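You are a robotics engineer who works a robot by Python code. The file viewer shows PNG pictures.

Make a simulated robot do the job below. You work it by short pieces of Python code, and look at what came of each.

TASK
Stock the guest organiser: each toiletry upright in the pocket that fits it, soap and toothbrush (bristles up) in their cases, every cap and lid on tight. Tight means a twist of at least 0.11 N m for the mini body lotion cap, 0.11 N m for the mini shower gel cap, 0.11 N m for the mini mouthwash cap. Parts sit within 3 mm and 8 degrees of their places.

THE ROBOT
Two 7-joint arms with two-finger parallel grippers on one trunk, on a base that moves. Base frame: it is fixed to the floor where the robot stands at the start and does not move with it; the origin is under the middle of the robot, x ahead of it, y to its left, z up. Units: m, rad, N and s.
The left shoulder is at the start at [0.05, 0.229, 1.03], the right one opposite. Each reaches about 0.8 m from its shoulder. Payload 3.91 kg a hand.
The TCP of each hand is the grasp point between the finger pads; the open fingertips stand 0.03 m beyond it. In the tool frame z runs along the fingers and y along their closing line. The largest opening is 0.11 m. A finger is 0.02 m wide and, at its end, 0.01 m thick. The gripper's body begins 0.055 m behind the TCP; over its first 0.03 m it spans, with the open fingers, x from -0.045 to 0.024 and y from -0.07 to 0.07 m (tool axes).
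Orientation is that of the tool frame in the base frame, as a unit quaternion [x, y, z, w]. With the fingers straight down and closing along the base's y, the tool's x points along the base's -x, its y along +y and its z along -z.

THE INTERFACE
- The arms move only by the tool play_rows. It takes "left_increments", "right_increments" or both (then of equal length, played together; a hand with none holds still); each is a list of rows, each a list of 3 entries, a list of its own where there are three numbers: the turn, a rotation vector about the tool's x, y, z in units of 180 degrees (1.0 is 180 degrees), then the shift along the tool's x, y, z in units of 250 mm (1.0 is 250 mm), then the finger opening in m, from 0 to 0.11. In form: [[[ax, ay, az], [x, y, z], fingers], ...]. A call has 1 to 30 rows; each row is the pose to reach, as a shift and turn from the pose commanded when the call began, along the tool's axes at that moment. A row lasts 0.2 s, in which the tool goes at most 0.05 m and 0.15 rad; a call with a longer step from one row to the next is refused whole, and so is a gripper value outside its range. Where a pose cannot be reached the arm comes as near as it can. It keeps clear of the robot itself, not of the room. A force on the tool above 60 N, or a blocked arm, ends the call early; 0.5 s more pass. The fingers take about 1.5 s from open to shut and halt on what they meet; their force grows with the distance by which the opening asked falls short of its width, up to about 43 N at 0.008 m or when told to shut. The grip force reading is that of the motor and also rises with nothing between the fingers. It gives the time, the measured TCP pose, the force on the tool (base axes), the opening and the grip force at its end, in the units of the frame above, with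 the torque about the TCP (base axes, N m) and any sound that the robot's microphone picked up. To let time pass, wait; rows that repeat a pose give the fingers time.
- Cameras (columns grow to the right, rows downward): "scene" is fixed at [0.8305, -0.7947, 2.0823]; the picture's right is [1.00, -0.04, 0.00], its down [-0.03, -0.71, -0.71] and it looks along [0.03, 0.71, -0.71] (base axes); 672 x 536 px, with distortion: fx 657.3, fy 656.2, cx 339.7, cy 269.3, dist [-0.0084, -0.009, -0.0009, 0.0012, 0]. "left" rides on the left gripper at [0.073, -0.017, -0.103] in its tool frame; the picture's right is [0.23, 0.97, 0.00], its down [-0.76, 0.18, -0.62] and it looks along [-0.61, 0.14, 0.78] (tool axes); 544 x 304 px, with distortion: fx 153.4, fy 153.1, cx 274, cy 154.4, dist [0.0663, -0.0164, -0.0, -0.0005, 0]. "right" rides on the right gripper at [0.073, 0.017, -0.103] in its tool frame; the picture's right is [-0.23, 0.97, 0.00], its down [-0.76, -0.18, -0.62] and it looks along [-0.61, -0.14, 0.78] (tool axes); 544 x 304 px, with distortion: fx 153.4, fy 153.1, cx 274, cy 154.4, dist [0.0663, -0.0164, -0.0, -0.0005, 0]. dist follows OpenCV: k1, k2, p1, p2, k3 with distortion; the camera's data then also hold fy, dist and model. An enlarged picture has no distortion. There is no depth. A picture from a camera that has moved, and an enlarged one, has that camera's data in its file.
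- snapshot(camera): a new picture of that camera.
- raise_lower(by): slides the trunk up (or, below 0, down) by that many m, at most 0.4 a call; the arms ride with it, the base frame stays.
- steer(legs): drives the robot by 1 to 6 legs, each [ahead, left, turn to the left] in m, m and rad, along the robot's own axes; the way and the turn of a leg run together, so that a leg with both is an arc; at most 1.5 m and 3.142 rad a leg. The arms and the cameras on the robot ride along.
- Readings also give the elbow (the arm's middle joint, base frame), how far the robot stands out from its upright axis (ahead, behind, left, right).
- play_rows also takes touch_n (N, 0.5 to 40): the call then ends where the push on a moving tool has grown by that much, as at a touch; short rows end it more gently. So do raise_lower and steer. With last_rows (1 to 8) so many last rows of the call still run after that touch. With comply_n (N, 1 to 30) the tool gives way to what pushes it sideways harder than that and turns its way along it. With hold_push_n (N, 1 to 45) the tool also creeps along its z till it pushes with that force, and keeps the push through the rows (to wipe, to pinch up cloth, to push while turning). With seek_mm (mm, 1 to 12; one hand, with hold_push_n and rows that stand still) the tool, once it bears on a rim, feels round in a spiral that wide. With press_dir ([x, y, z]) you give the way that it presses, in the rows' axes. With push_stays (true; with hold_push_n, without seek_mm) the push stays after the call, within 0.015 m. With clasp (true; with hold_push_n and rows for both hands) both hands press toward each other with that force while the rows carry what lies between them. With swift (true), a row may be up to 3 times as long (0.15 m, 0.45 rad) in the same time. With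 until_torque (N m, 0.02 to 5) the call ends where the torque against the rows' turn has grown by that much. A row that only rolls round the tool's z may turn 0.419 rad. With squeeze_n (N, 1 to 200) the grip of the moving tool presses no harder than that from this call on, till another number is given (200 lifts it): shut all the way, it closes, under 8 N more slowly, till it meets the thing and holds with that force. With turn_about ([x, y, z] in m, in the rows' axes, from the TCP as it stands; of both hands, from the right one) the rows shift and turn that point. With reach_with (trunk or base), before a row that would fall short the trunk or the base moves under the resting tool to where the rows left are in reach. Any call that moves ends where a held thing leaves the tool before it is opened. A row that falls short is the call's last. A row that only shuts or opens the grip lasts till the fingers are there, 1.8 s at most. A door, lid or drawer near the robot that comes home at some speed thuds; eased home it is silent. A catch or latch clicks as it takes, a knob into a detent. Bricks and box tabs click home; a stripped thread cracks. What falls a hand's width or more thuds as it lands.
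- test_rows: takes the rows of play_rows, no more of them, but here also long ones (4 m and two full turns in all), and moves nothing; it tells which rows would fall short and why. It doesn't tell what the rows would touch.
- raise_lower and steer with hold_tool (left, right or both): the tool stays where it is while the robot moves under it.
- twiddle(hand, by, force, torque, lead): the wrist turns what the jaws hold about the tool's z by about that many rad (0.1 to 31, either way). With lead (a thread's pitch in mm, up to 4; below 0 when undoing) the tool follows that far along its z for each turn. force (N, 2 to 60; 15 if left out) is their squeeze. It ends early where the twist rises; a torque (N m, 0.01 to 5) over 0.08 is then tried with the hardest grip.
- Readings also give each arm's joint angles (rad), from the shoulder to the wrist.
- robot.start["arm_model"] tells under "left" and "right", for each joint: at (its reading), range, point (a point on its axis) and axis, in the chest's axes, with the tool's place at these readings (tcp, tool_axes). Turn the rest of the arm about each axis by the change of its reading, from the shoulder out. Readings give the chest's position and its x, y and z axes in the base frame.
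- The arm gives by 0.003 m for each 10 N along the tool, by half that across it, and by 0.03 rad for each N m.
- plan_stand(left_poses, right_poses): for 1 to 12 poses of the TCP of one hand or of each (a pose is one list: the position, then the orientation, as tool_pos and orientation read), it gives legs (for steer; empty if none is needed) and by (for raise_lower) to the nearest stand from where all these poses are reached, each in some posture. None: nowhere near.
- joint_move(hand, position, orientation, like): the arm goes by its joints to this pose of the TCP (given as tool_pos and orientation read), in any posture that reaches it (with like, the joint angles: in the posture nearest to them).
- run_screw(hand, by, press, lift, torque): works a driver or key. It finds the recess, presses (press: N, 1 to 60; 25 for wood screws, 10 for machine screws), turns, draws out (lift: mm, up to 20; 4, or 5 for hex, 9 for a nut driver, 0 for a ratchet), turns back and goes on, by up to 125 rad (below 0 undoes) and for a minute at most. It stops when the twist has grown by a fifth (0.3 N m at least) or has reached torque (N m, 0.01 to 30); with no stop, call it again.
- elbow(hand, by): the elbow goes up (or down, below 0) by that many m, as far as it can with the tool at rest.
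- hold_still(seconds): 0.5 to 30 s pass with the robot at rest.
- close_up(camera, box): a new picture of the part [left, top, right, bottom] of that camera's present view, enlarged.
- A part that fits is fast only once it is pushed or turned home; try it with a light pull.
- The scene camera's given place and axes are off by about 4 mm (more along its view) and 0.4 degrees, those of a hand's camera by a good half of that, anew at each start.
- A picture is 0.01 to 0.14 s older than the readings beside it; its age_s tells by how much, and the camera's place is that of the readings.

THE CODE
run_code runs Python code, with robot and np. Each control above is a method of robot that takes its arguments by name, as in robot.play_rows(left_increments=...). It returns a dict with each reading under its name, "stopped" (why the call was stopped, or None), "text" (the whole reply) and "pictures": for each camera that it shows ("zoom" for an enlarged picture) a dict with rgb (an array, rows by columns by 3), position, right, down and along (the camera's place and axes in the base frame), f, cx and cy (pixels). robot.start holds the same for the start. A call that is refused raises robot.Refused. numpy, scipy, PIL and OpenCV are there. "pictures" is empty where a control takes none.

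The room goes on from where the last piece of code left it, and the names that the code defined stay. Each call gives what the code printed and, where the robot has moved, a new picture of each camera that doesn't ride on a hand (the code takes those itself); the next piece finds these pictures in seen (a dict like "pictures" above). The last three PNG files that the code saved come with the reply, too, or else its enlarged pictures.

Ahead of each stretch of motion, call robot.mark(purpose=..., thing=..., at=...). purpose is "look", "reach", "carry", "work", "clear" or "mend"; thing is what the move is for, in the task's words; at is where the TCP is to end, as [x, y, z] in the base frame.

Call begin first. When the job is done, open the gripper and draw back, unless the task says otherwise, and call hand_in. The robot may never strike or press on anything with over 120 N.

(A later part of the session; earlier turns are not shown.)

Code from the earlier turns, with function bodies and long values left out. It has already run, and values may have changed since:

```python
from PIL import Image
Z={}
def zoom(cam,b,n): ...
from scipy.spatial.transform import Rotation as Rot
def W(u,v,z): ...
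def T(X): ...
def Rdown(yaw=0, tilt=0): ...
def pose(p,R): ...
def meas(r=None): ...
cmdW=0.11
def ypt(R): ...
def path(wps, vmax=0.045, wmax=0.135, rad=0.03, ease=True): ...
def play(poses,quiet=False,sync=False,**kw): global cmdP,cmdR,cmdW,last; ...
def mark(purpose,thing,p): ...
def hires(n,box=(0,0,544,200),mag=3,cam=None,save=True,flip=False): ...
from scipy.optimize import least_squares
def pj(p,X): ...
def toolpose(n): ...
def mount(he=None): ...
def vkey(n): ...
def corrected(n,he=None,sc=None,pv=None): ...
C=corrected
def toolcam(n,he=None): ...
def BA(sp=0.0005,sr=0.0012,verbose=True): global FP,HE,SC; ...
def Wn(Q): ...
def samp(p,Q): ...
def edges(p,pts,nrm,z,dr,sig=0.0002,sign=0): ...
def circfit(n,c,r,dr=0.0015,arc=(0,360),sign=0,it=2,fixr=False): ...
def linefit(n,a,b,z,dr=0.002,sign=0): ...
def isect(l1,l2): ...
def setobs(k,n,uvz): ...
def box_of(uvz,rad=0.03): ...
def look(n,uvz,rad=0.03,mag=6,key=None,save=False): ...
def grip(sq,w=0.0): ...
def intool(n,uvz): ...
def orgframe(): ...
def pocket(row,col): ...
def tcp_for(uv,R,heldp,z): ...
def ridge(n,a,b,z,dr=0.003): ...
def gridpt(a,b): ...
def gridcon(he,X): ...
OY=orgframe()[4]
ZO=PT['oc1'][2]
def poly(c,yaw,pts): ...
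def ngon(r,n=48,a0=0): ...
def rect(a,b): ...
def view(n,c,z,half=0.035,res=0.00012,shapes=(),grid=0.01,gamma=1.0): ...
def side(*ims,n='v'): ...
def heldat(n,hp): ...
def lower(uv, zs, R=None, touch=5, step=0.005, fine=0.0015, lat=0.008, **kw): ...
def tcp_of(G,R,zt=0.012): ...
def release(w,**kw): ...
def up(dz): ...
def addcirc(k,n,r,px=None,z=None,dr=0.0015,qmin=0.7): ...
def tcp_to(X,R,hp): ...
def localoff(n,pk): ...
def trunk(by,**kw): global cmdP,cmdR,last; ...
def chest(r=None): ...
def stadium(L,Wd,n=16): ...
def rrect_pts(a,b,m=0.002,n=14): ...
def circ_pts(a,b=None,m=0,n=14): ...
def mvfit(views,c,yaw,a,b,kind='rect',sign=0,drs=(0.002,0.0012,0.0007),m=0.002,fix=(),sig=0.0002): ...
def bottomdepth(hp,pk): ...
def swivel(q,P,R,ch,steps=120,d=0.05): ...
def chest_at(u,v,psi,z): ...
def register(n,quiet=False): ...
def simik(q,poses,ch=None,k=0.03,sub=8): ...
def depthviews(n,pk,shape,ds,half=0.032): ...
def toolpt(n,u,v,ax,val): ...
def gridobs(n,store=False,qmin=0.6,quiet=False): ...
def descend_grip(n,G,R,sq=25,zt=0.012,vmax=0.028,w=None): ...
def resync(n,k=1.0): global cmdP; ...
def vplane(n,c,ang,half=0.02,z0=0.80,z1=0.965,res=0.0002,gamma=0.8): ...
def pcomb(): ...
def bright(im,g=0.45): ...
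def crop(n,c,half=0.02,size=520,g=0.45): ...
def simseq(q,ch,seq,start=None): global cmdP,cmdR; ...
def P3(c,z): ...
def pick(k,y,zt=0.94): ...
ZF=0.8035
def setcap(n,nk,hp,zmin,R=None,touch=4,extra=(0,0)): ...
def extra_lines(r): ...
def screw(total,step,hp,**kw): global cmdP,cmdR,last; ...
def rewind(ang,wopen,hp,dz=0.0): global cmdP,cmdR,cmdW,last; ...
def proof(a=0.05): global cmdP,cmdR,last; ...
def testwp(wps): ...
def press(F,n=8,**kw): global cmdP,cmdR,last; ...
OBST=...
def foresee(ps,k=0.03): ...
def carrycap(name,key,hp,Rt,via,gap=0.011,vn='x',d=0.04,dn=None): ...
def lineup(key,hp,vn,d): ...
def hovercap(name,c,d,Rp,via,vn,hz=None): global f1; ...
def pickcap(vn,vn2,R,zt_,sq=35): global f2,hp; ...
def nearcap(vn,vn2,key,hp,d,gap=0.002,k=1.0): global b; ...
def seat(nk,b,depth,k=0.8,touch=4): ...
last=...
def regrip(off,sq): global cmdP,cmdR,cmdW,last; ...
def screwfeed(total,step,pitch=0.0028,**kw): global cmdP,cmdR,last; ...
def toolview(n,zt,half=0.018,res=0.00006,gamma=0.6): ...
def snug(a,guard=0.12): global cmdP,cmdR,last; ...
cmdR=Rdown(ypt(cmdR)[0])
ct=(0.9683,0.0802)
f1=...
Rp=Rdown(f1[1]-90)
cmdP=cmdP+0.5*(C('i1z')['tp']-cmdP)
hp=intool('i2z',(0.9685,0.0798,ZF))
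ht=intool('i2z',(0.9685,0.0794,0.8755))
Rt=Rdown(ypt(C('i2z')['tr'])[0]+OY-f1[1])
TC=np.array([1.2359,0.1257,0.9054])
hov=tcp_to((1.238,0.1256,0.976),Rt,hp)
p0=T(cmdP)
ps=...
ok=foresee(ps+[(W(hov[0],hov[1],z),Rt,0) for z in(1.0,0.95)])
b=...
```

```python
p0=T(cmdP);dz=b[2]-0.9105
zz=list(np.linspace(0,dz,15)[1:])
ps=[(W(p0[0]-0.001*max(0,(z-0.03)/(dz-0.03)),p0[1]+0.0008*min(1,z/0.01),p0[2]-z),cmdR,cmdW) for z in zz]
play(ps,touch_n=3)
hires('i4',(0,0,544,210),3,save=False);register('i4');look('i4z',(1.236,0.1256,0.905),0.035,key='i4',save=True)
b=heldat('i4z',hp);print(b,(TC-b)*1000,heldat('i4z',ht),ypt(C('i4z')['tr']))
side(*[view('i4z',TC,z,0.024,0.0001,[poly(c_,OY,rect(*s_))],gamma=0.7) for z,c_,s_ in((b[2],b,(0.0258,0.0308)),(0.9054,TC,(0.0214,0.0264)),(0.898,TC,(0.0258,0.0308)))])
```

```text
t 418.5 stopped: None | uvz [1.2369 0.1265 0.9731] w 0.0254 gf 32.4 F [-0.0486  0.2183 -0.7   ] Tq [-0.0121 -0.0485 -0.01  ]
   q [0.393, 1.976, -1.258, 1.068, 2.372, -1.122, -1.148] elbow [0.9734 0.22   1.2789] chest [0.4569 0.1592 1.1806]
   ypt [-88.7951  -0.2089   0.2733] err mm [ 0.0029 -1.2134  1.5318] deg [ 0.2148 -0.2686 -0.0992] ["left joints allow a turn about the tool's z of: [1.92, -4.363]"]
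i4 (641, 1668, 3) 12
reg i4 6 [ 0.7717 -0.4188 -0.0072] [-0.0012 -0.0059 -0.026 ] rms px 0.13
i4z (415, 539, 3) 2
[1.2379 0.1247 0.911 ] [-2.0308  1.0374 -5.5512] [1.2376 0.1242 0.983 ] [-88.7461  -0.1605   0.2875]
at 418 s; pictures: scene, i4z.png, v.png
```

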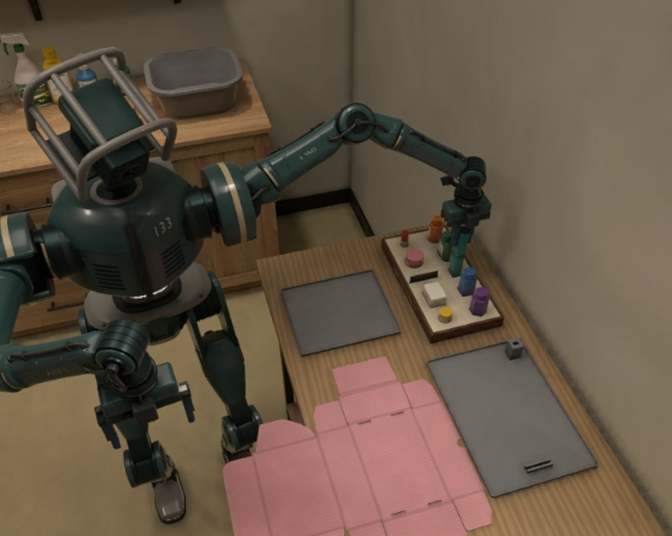

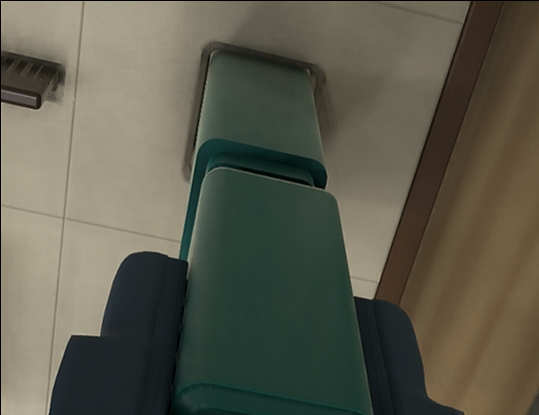

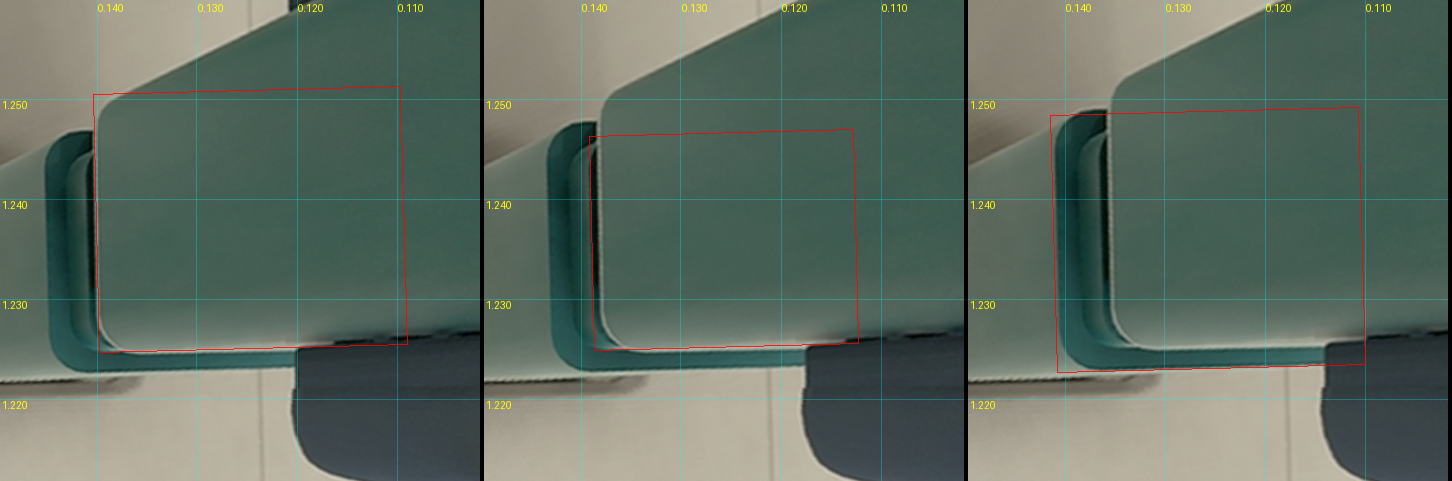

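```python
p0=T(cmdP);dd=TC+[0,0,0.0015]-b;Rc=Rot.from_euler('z',np.radians(0.3))*cmdR
play([(W(*(p0+[0.7*dd[0],0.7*dd[1],0.4*dd[2]])),Rc,cmdW),(W(*(p0+[0.9*dd[0],dd[1],dd[2]])),Rc,cmdW)])
hires('i5',(0,0,544,210),3,save=False);register('i5');look('i5z',(1.236,0.1256,0.905),0.035,key='i5')
b=heldat('i5z',hp);print(b,(TC-b)*1000,heldat('i5z',ht),ypt(C('i5z')['tr']))
side(*[view('i5z',TC,z,0.024,0.0001,[poly(c_,OY,rect(*s_))],gamma=0.7) for z,c_,s_ in((b[2],b,(0.0258,0.0308)),(0.898,TC,(0.0258,0.0308)))])
```

```text
t 419.2 stopped: None | uvz [1.2349 0.1275 0.9688] w 0.0254 gf 32.7 F [ 0.7762 -0.1935 -0.4   ] Tq [-0.0121  0.0339  0.02  ]
   q [0.398, 1.977, -1.272, 1.084, 2.374, -1.107, -1.145] elbow [0.9756 0.2228 1.2785] chest [0.4568 0.1592 1.1806]
   ypt [-88.7951  -0.2089   0.2733] err mm [-0.086  -1.2576  1.2829] deg [ 0.2155 -0.2681 -0.3992] ["left joints allow a turn about the tool's z of: [1.92, -4.363]"]
i5 (641, 1668, 3) 12
reg i5 6 [ 0.341  -0.5895  0.5872] [-0.0011  0.0025 -0.0021] rms px 0.13
i5z (417, 539, 3) 2
[1.2356 0.1257 0.9071] [ 0.3293 -0.041  -1.7289] [1.2353 0.1253 0.9791] [-88.7344  -0.1868   0.2815]
at 419 s; pictures: scene, v.png
```

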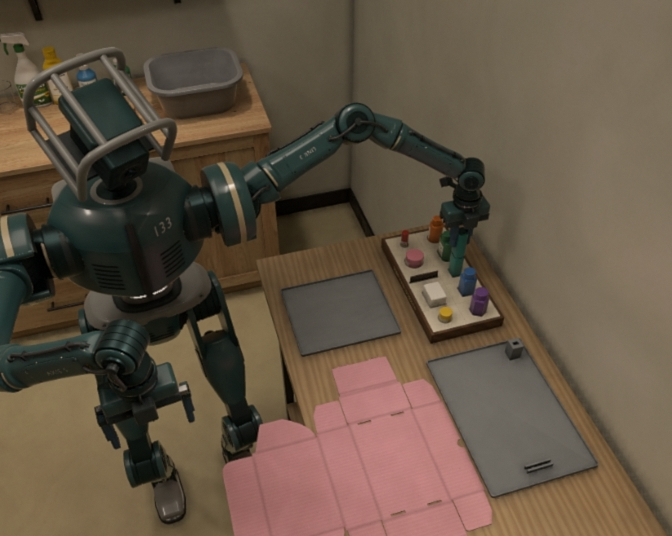

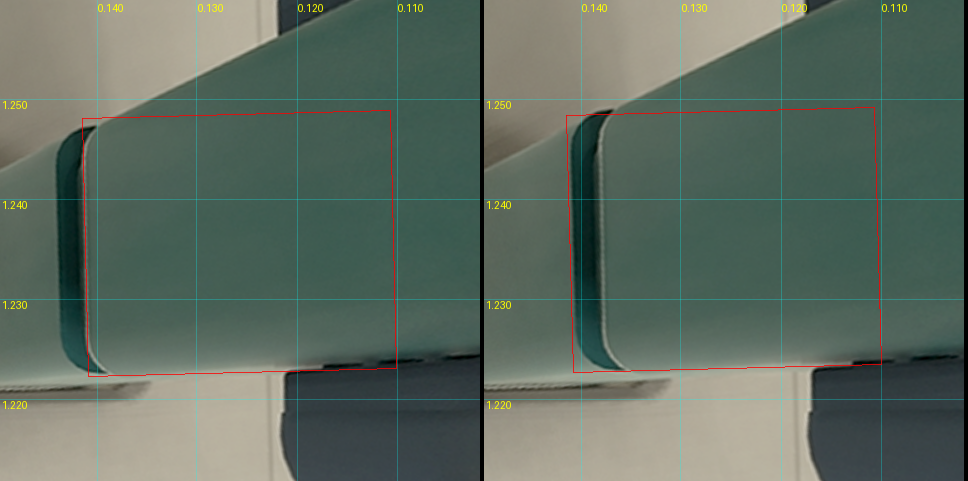

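```python
seat(TC,b,0.007,k=0.6)
look('i6',(1.236,0.1256,0.9),0.035,save=True);0
```

```text
["left joints allow a turn about the tool's z of: [1.92, -4.363]", "stopped in row 8 (left hand): the force on the tool changed by as much as was asked; the commanded pose now lies on the row's line, as far along as the tool got"]
stopped bottom at [1.2368 0.1252 0.8986] depth 6.8 F [0.4607 0.1943 1.    ] w 0.0254
i6 (425, 539, 3) 2
at 422 s; pictures: scene, i6.png
```

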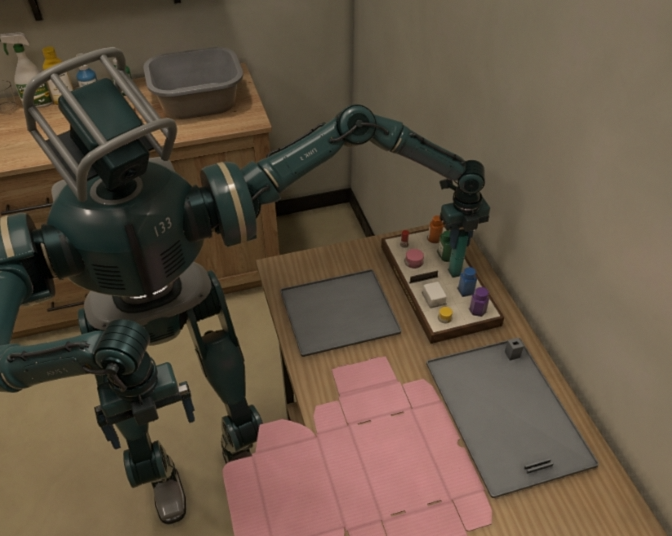

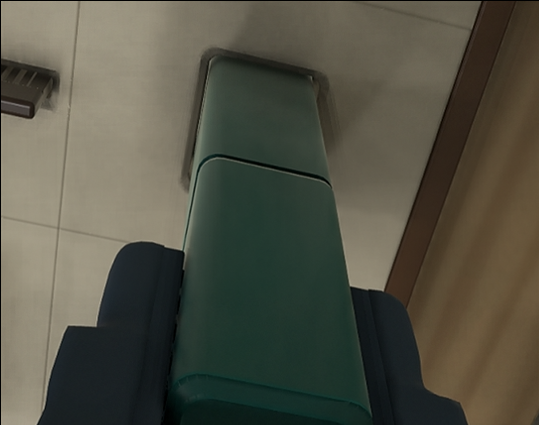

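```python
mark('work','toothbrush case lid',tuple(T(cmdP)-[0,0,0.002]))
press(22)
bottomdepth(hp,TC)
look('i7',(1.236,0.1256,0.9),0.035,save=True);0
```

```text
t 423.3 stopped: None | uvz [1.2345 0.1271 0.9617] w 0.0254 gf 32.6 F [-1.7213 -1.1168 22.3   ] Tq [-0.0147  0.2304 -0.02  ]
   q [0.412, 1.951, -1.293, 1.063, 2.374, -1.093, -1.152] elbow [0.9785 0.2163 1.2739] chest [0.4534 0.1598 1.1794]
   ["left joints allow a turn about the tool's z of: [1.92, -4.363]", 'heard: snap']
   sank -1.3 mm
NO TOUCH bottom at [1.2354 0.1257 0.8999] depth 5.5 F [-1.7213 -1.1168 22.3   ] w 0.0254
i7 (420, 539, 3) 2
at 423 s; pictures: scene, i7.png
```

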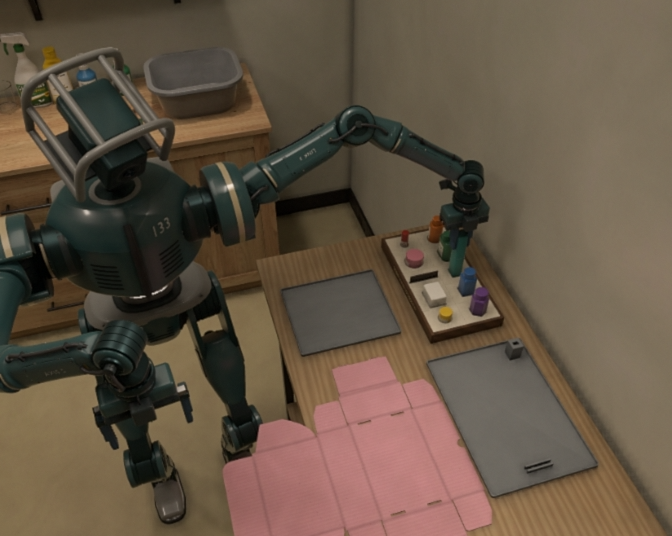

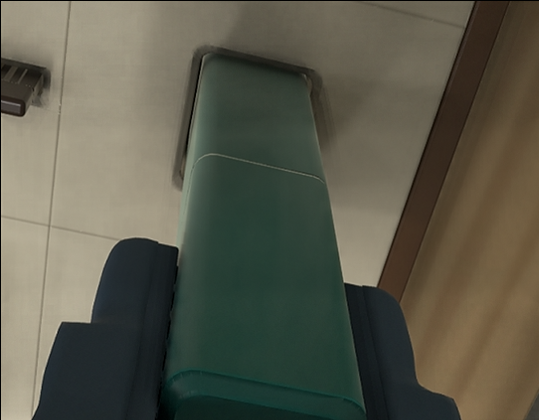

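```python
zs=T(meas()[0])[2]
play(path([(up(0.0175),None,None)],vmax=0.005),sync=True)
print('rose',(T(cmdP)[2]-zs)*1000)
hires('i8w',(0,0,544,210),3,save=False);register('i8w')
look('i8',(1.236,0.1256,0.9),0.035,key='i8w');print(heldat('i8',hp))
side(Z['i7']['rgb'],Z['i8']['rgb'])
```

```text
t 424.7 stopped: None | uvz [1.236  0.1267 0.964 ] w 0.0254 gf 32.9 F [ 0.0484  0.1941 -2.    ] Tq [-0.0145 -0.017   0.    ]
   q [0.41, 1.965, -1.278, 1.077, 2.36, -1.105, -1.14] elbow [0.9751 0.2198 1.2744] chest [0.4575 0.1597 1.1808]
   ypt [-88.7253  -0.139    0.1821] err mm [  1.4313  -0.4599 -15.2   ] deg [ 0.2151  0.4656 -0.0902] ["left joints allow a turn about the tool's z of: [1.92, -4.363]"]
rose 2.2999999999999687
i8w (641, 1668, 3) 12
reg i8w 5 [ 0.2649 -0.7962 -0.1501] [-0.0033  0.0013  0.0264] rms px 0.10
i8 (420, 539, 3) 2
[1.2364 0.1245 0.9023]
at 425 s; pictures: scene, v.png
```

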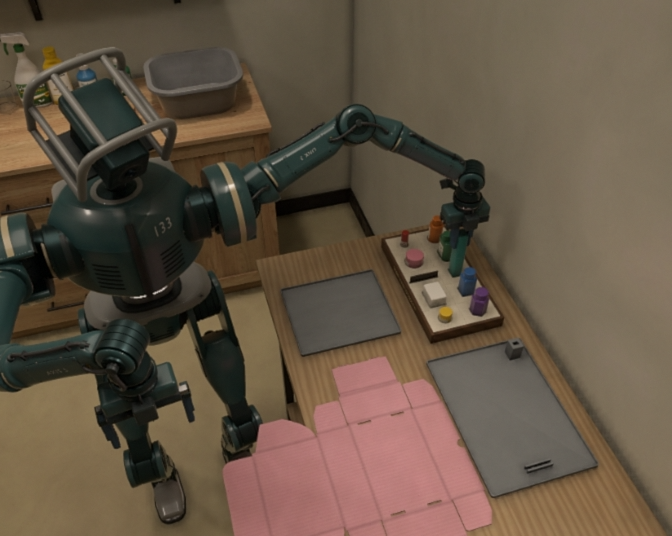

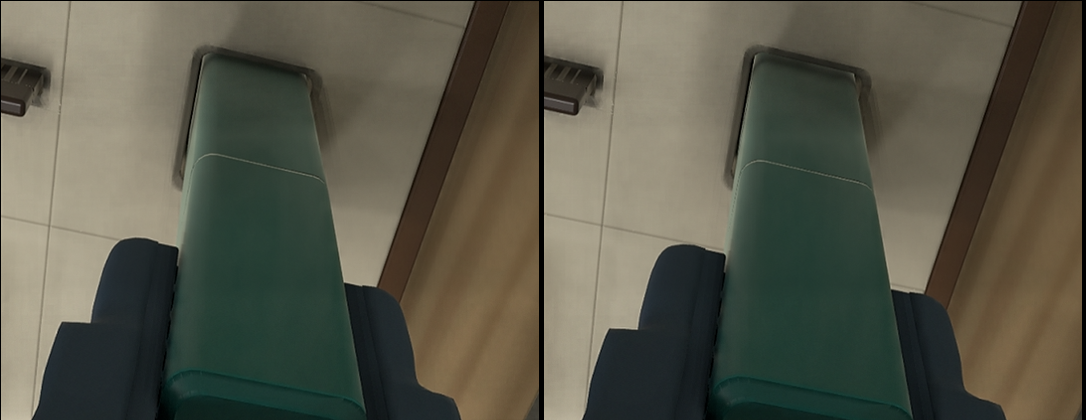

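```python
play(path([(tuple(T(cmdP)+[-0.0003,0.0006,-0.0042]),None,None)],vmax=0.005),quiet=True);print(T(last['left_ft_force']),T(meas()[0]))
p0=T(cmdP);end=(1.10,0.13,1.04)
mark('clear','toothbrush case lid',end)
release(0.042,quiet=True);print(extra_lines(last))
p0=T(cmdP);cmdR=Rdown(ypt(cmdR)[0])
ps=path([((p0[0],p0[1],1.03),None,0.05),(end,Rdown(-70),0.08)],vmax=0.04,rad=0.015)
print(np.round([T(p[0]) for p in ps],3))
if foresee(ps):
    play(ps)
    hires('j1',(0,0,544,230),3);register('j1')
    zoom('scene',[375,205,515,345],'sfin')
```

```text
[-0.412  -0.4126  0.4   ] [1.2365 0.1268 0.962 ]
["left joints allow a turn about the tool's z of: [1.92, -4.363]"]
[[1.236 0.127 0.98 ]
 [1.236 0.127 1.015]
 [1.209 0.128 1.032]
 [1.173 0.129 1.035]
 [1.138 0.129 1.037]
 [1.113 0.13  1.039]
 [1.1   0.13  1.04 ]]
lowest elbow [0.974  0.2243 1.2813] clear 0.140 brush end q [ 0.4855  2.452  -1.29    1.7944  2.3304 -0.9857 -0.5703] margins [1.57 0.11 1.28 0.72 0.49 0.79 1.86] | 7 every row is in reach
t 428.2 stopped: None | uvz [1.1001 0.1294 1.0406] w 0.0801 gf 0.0 F [-0.7996 -1.1404  0.2   ] Tq [-0.0024 -0.0097  0.02  ]
   q [0.475, 2.457, -1.283, 1.798, 2.328, -0.983, -0.56] elbow [0.884  0.2739 1.3846] chest [0.457  0.1603 1.1796]
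   ypt [-69.7962  -0.3216   0.6075] err mm [ 0.0842 -0.5904  0.6   ] deg [ 0.5108 -0.4599  0.2055] ["left joints allow a turn about the tool's z of: [2.618, -3.84]"]
j1 (699, 1668, 3) 12
reg j1 12 [0.4542 0.0388 0.2008] [ 0.0046 -0.0055  0.0009] rms px 0.12
sfin {'f': 2518.1, 'cx': -67.5, 'cy': 246.6} (538, 672, 3)
at 428 s; pictures: scene, j1.png, sfin.png
```

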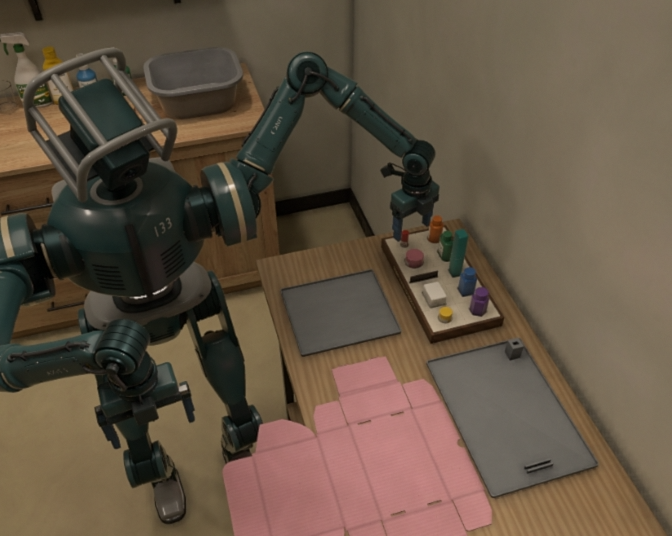

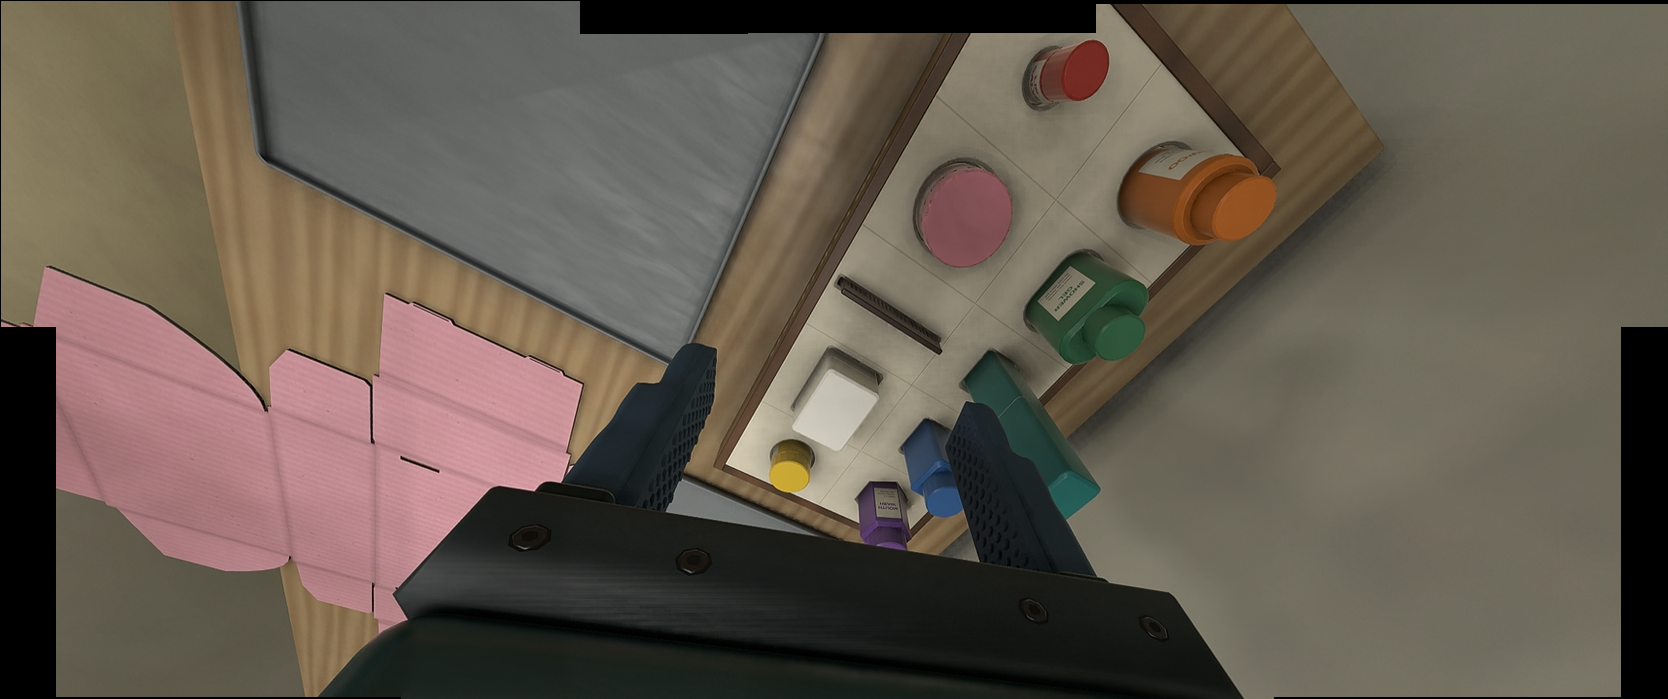

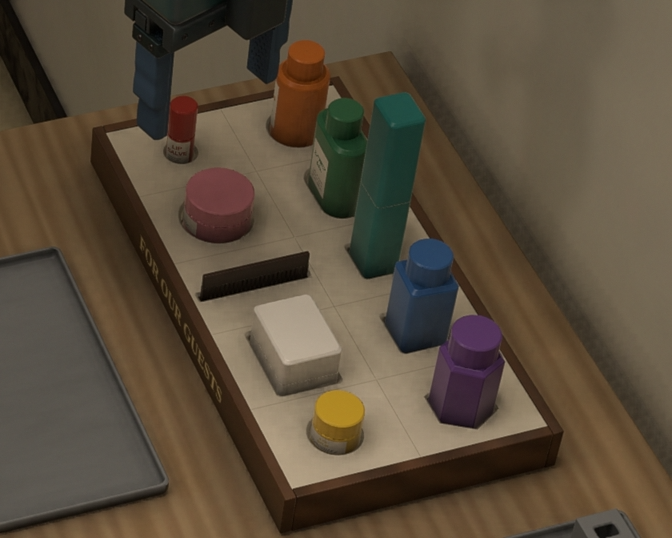

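```python
hires('j2',(240,0,450,190),6);Z['j2']['key']='j1'
for nm,(r_,c_),z,d,vs in[('yellow',(0,0),0.861,0.029,['j2','h3','i3']),('pink',(0,3),0.861,0.0476,['j2','i3','e3']),('red',(0,4),0.8795,0.0198,['j2','f3','g6']),('orange',(1,4),0.9085,0.0257,['j2','g6']),('green',(1,3),0.9135,0.0235,['j2','i3','f3']),('blue',(1,1),0.908,0.0285,['j2','h6'])]:
    pk=pocket(r_,c_);f=mvfit(vs,(pk[0],pk[1],z),0,d,d,'circ',drs=(0.002,0.001,0.0006));print('  ',nm,'off pocket mm',np.round((f[0]-pk)[:2]*1000,1))
pk=pocket(0,1);f=mvfit(['j2','i3','h3'],(pk[0],pk[1],0.863),OY+90,0.056,0.042,'rect',drs=(0.002,0.001,0.0006),m=0.004);print('soap',(f[0]-pk)[:2]*1000)
pk=pocket(0,2);print(pk)
side(*[view(n,pk,z,(0.045,0.012),0.00014,gamma=0.7) for z in(ZO,0.86) for n in('j2','i3','h6','c4','f3')])
pk=pocket(1,2);side(view('j2',pk,0.969,0.025,0.0001,[poly(pk,OY,rect(0.0258,0.0308))],gamma=0.7),view('sfin',pk,0.969,0.025,0.0001,[poly(pk,OY,rect(0.0258,0.0308))],gamma=0.7),n='w')
```

```text
j2 (1107, 1218, 3) 15
fit ['j2', 'h3', 'i3'] [ 1.1501 -0.0181  0.8611] yaw -0.00 size [31.9 29. ] q [1. 1. 1.]
   yellow off pocket mm [ 0.1 -0.9]
fit ['j2', 'i3', 'e3'] [1.1448 0.1921 0.8615] yaw 0.00 size [46.88 47.6 ] q [0.86 0.91 0.82]
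   pink off pocket mm [ 0.3 -0.3]
fit ['j2', 'f3', 'g6'] [1.143  0.2635 0.8789] yaw 0.00 size [19.97 19.8 ] q [1.   0.57 0.98]
   red off pocket mm [0.3 1.2]
fit ['j2', 'g6'] [1.2329 0.2642 0.9089] yaw 0.00 size [25.95 25.7 ] q [1. 1.]
   orange off pocket mm [ 0.5 -0.4]
fit ['j2', 'i3', 'f3'] [1.2342 0.1954 0.9129] yaw -0.00 size [24.86 23.5 ] q [1. 1. 1.]
   green off pocket mm [-0.   0.6]
fit ['j2', 'h6'] [1.2382 0.055  0.9069] yaw 0.00 size [28.86 28.5 ] q [1. 1.]
   blue off pocket mm [ 0.3 -0. ]
fit ['j2', 'i3', 'h3'] [1.1478 0.0518 0.8637] yaw 91.44 size [55.75 41.17] q [1. 1. 1.]
soap [-0.3647 -0.8615]
[1.1463 0.1226 0.8356]
Traceback (most recent call last):
  File "code174", line 7, in <module>
    pk=pocket(1,2);side(view('j2',pk,0.969,0.025,0.0001,[poly(pk,OY,rect(0.0258,0.0308))],gamma=0.7),view('sfin',pk,0.969,0.025,0.0001,[poly(pk,OY,rect(0.0258,0.0308))],gamma=0.7),n='w')
                                                                                                     ~~~~^^^^^^^^^^^^^^^^^^^^^^^^^^^^^^^^^^^^^^^^^^^^^^^^^^^^^^^^^^^^^^^^^^^^^^^^^^
  File "code23", line 8, in view
    p=C(n);hu,hv=(half,half) if np.isscalar(half) else half
  File "code16", line 29, in corrected
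    p=dict(Z[n]);R=Rot.from_rotvec(sc[3:]).apply(RC(p));o=np.array(p['position'])+sc[:3]
                   ~~~~~~~~~~~~~~~^^^^^^^^
ValueError: Expected `rot_vec` to have shape (3,) or (N, 3), got (0,)
at 428 s; pictures: j2.png, v.png
```

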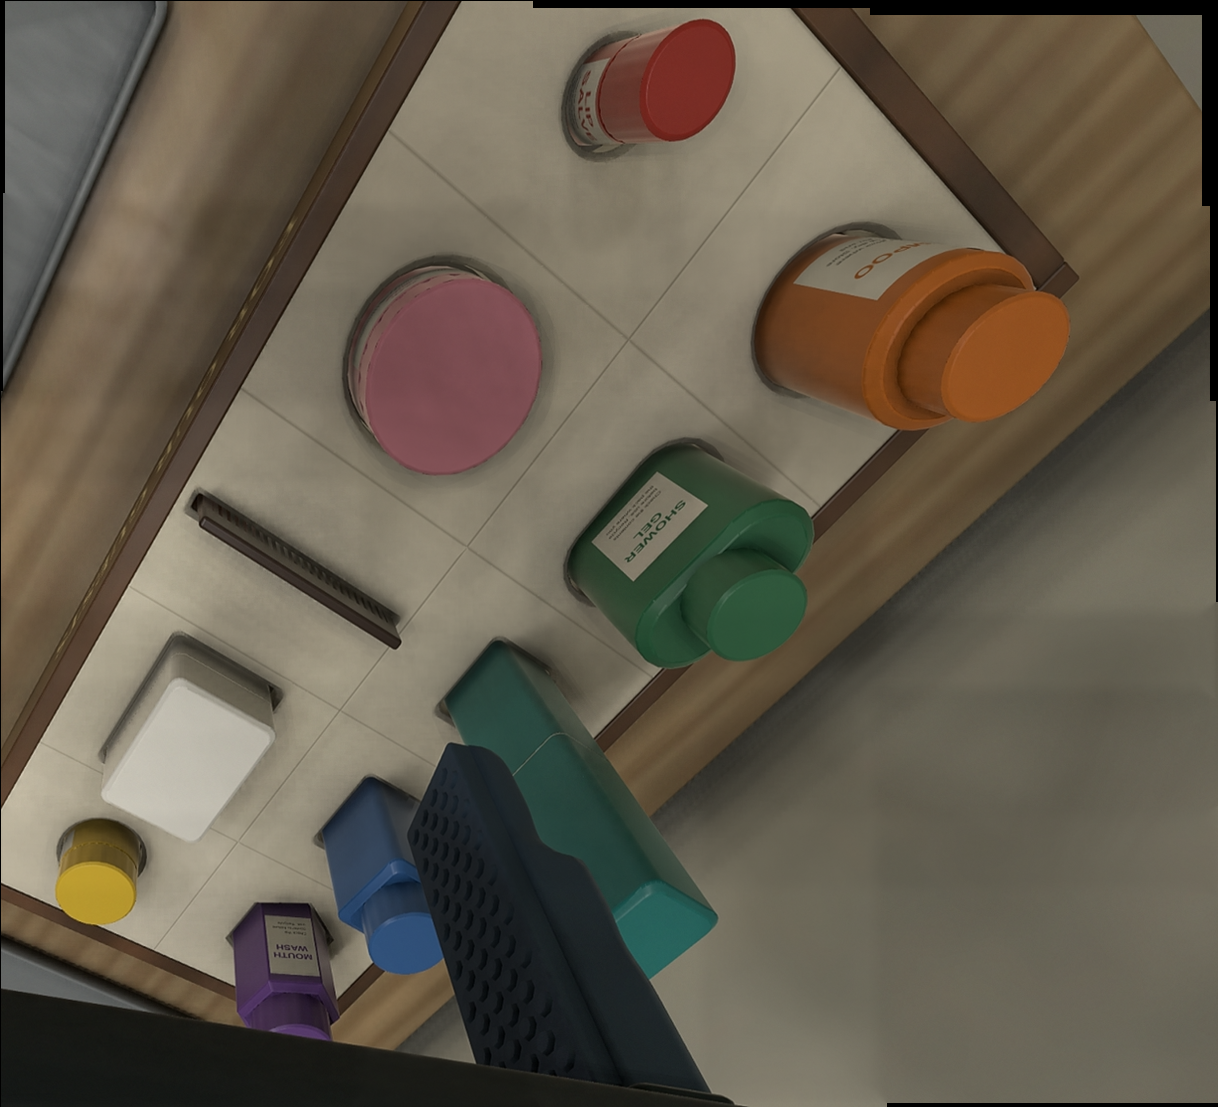

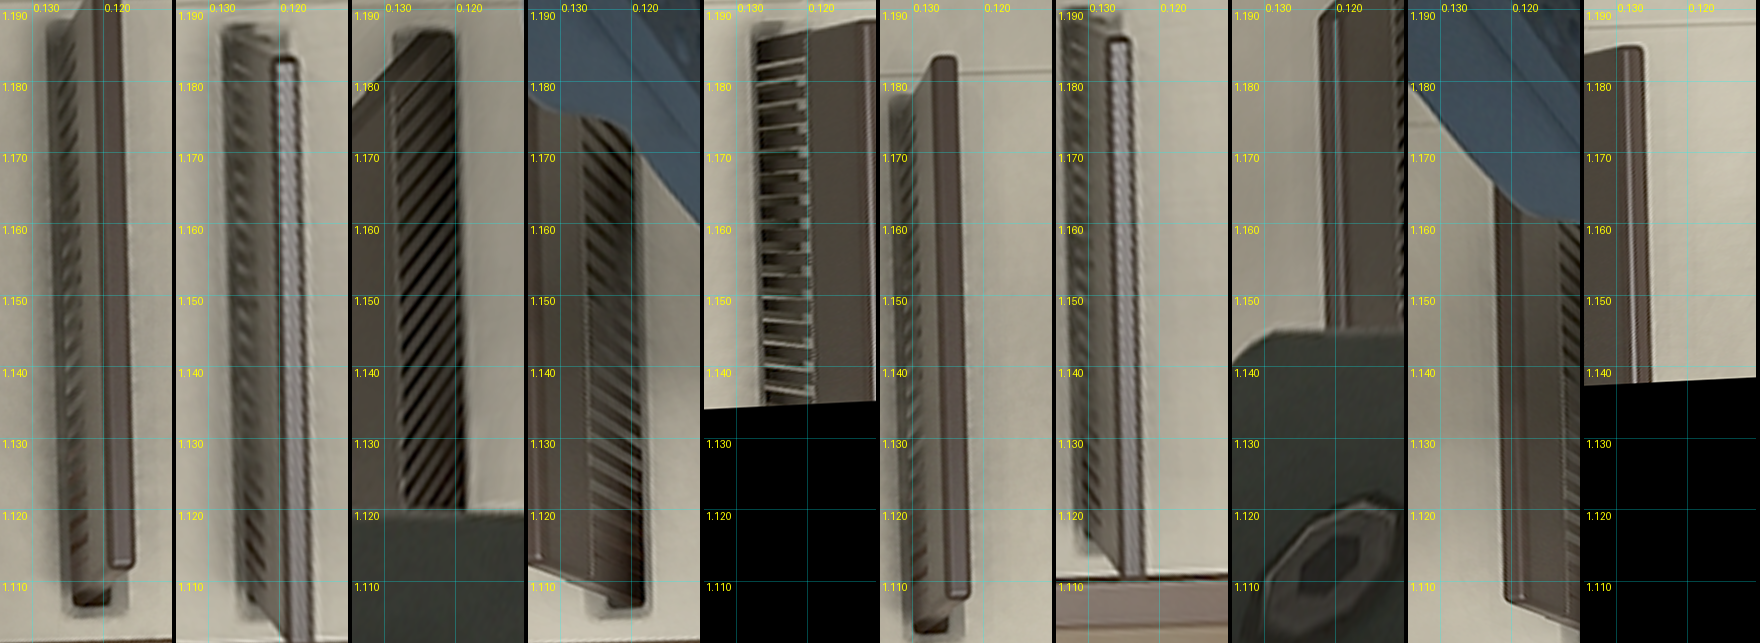

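```python
pk=pocket(1,2);pp=pocket(1,0)
hexa=np.array([[0.0205*np.cos(a),0.0205*np.sin(a)] for a in np.radians(np.arange(6)*60+30)])
side(view('j2',pk,0.969,0.025,0.00012,[poly(pk,OY,rect(0.0258,0.0308))],gamma=0.7),view('j2',pk,0.898,0.025,0.00012,[poly(pk,OY,rect(0.0258,0.0308))],gamma=0.7),
     view('j2',pp,0.9028,0.025,0.00012,[poly(pp,0,ngon(0.0159,48))],gamma=0.6),view('j2',pp,0.884,0.025,0.00012,[poly(pp,OY,hexa)],gamma=0.6),n='w')
Image.fromarray(seen['scene']['rgb']).resize((1344,1072),Image.LANCZOS).save('sc_end.png')
print(last['text'])
```

```text
clock: 428.2
left_tool_pos: [1.0361, 0.3917, 1.0406]
left_orientation: [0.468, 0.884, 0.006, 0.0]
left_ft_force: [-0.5, -1.3, 0.2]
left_ft_torque: [0.0, -0.01, 0.02]
left_width: 0.0801
left_gripper_force: 0.0
left_joint angles: [0.475, 2.457, -1.283, 1.798, 2.328, -0.983, -0.56]
left_elbow: [0.7915, 0.4796, 1.3846]
right_tool_pos: [0.5452, -0.2278, 1.1723]
right_orientation: [0.556, 0.831, 0.0, 0.0]
right_ft_force: [0.1, -0.4, -0.1]
right_ft_torque: [0.03, 0.0, -0.02]
right_width: 0.11
right_gripper_force: 0.1
right_joint angles: [1.749, 0.236, -1.229, 1.22, 1.609, -1.988, 1.025]
right_elbow: [0.2767, -0.1664, 1.2403]
left joints allow a turn about the tool's z of: [2.618, -3.84]
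trunk travel left (down, up): [-0.4, 0.103]
robot x, y, heading: [0.4045, 0.2667, -1.182]
stands out: [0.556, 0.295, 0.691, 0.354]
chest position: [0.4046, 0.2661, 1.1796]
chest axes: [[0.3815, -0.9244, 0.0], [0.9244, 0.3815, 0.0001], [0.0, 0.0, 1.0]]
at 428 s; pictures: w.png, sc_end.png
```

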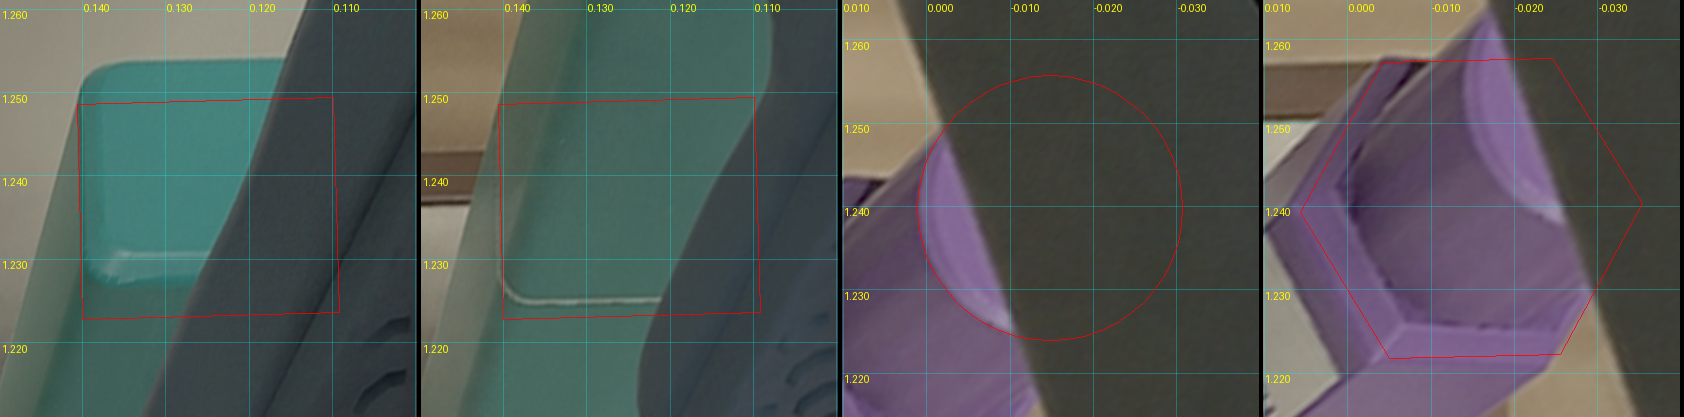

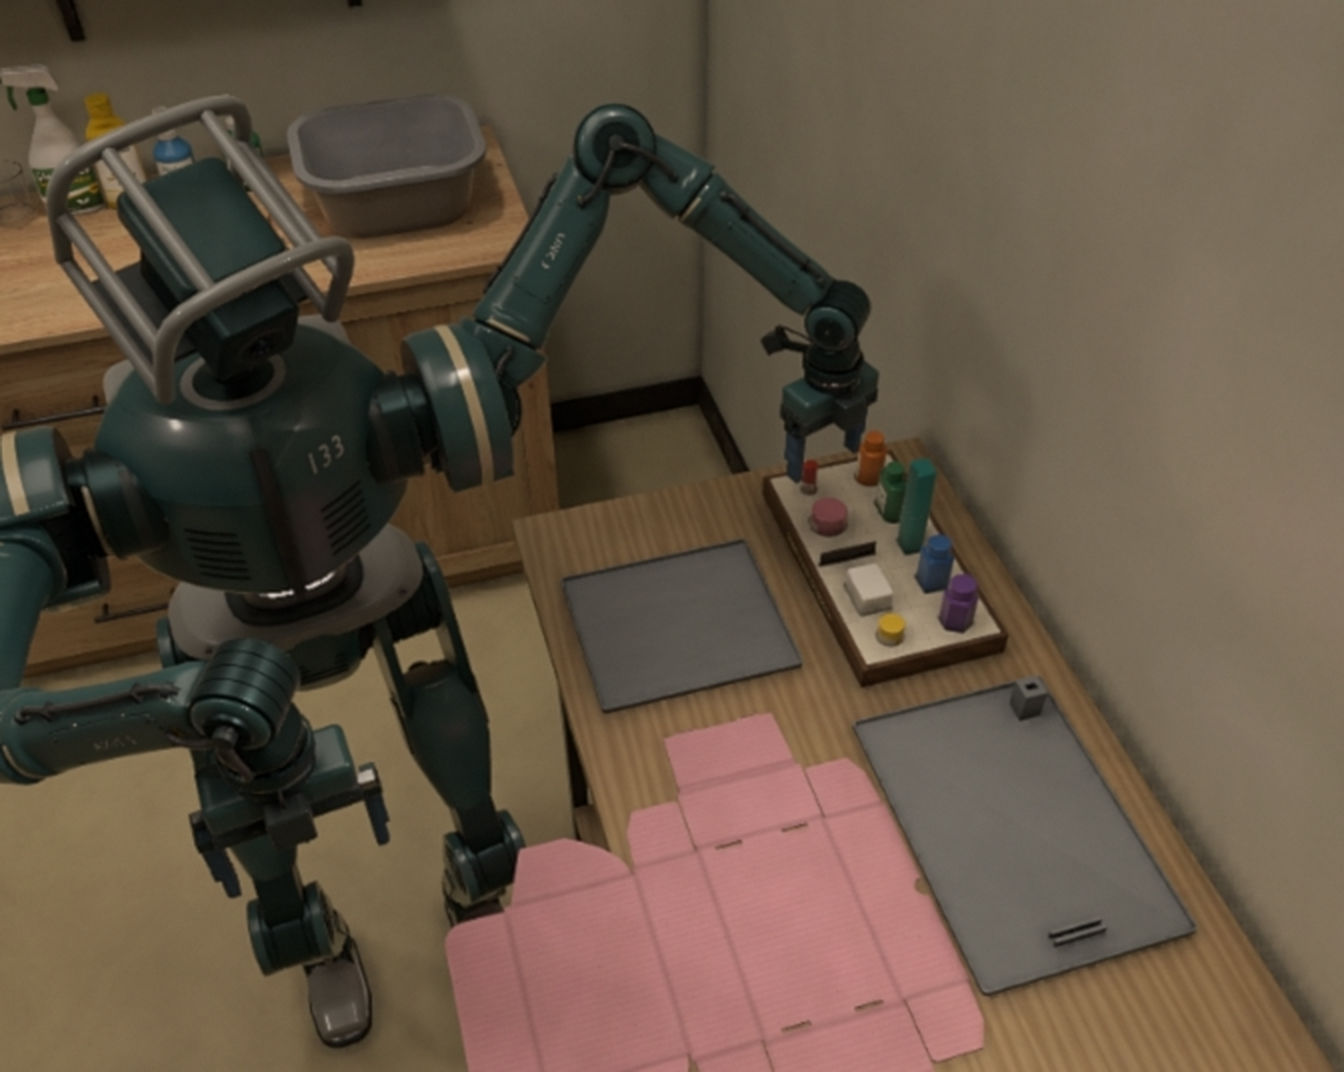

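```python
p=hires('sf2',(420,205,510,325),6,cam='scene');print(p['position'])
```

```text
sf2 (721, 671, 3) 2
[ 0.8305 -0.7947  2.0823]
at 428 s; pictures: sf2.png
```

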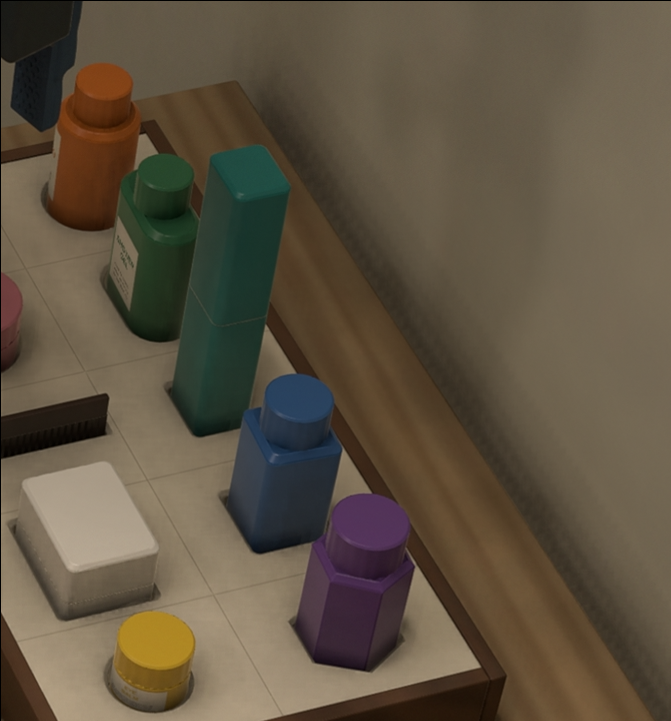

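```python
K={'orange':((1.2329,0.2642,0.9089),(103,80),0.0259),'green':((1.2342,0.1954,0.9129),(166,172),0.0249),'blue':((1.2382,0.055,0.9069),(299,398),0.0288),'yellow':((1.1501,-0.0181,0.8611),(156,637),0.0319),'purple':((1.2398,-0.015,0.9028),(371,519),0.0318)}
X=np.array([W(*k[0]) for k in K.values()]);px=np.array([k[1] for k in K.values()],float)
for it in range(3):
    s_=least_squares(lambda x:np.r_[(pj(C('sf2',sc=x),X)-px).ravel()/0.7,x[:3]/0.005,x[3:]/0.007],np.zeros(6),x_scale=0.001);SC=s_.x
    print(np.round(s_.fun[:10]*0.7,1))
    px=np.array([pj(C('sf2'),W(*mvfit(['sf2'],k[0],0,k[2],k[2],'circ',fix=(2,),drs=(0.001,0.0007))[0]))[0] for k in K.values()])
pk=pocket(1,2);print(pk)
side(*[view(n,pk,z,0.024,0.00014,[poly(pk,OY,rect(0.0258,0.0308))],gamma=0.7) for z in(0.970,0.8985) for n in('sf2','j2')],view('sf2',pk,ZO,0.024,0.00014,[poly(pk,OY,rect(0.0258,0.0308))],gamma=0.7),n='w')
```

```text
[ 0.8  0.6 -1.1 -0.8  0.2 -1.5  0.6  0.5 -0.5  1.2]
fit ['sf2'] [1.2328 0.2638 0.9089] yaw 0.00 size [25.92 25.9 ] q [0.98]
fit ['sf2'] [1.2342 0.1948 0.9129] yaw 0.00 size [24.92 24.9 ] q [1.]
fit ['sf2'] [1.2378 0.0543 0.9069] yaw -0.00 size [28.93 28.8 ] q [0.98]
fit ['sf2'] [ 1.1495 -0.0191  0.8611] yaw 0.00 size [31.9 31.9] q [1.]
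fit ['sf2'] [ 1.2395 -0.0156  0.9028] yaw -0.00 size [32.01 31.8 ] q [0.98]
[-0.  -0.  -0.5 -0.2  0.3  0.   0.2 -0.2  0.1  0.4]
fit ['sf2'] [1.2329 0.2642 0.9089] yaw 0.00 size [25.87 25.9 ] q [1.]
fit ['sf2'] [1.2344 0.1952 0.9129] yaw -0.00 size [24.87 24.9 ] q [1.]
fit ['sf2'] [1.2381 0.055  0.9069] yaw -0.00 size [28.89 28.8 ] q [1.]
fit ['sf2'] [ 1.1499 -0.0184  0.8611] yaw 0.00 size [31.81 31.9 ] q [1.]
fit ['sf2'] [ 1.2399 -0.0148  0.9028] yaw 0.00 size [31.97 31.8 ] q [0.98]
[-0.1 -0.  -0.5 -0.1  0.3  0.1  0.1 -0.4  0.1  0.5]
fit ['sf2'] [1.2329 0.2642 0.9089] yaw 0.00 size [25.87 25.9 ] q [0.98]
fit ['sf2'] [1.2344 0.1953 0.9129] yaw -0.00 size [24.87 24.9 ] q [1.]
fit ['sf2'] [1.2381 0.0551 0.9069] yaw 0.00 size [28.88 28.8 ] q [1.]
fit ['sf2'] [ 1.15   -0.0183  0.8611] yaw 0.00 size [31.8 31.9] q [1.]
fit ['sf2'] [ 1.2399 -0.0147  0.9028] yaw 0.00 size [31.95 31.8 ] q [0.96]
[1.2361 0.1249 0.8356]
at 428 s; pictures: w.png
```

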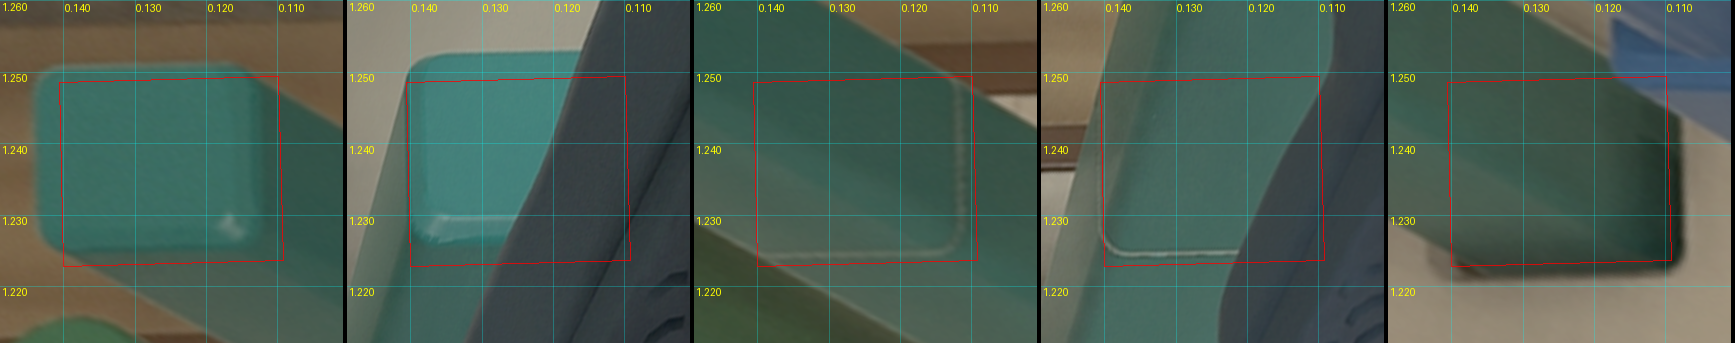

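Request:
hand_in()

```text
Handed in.
```

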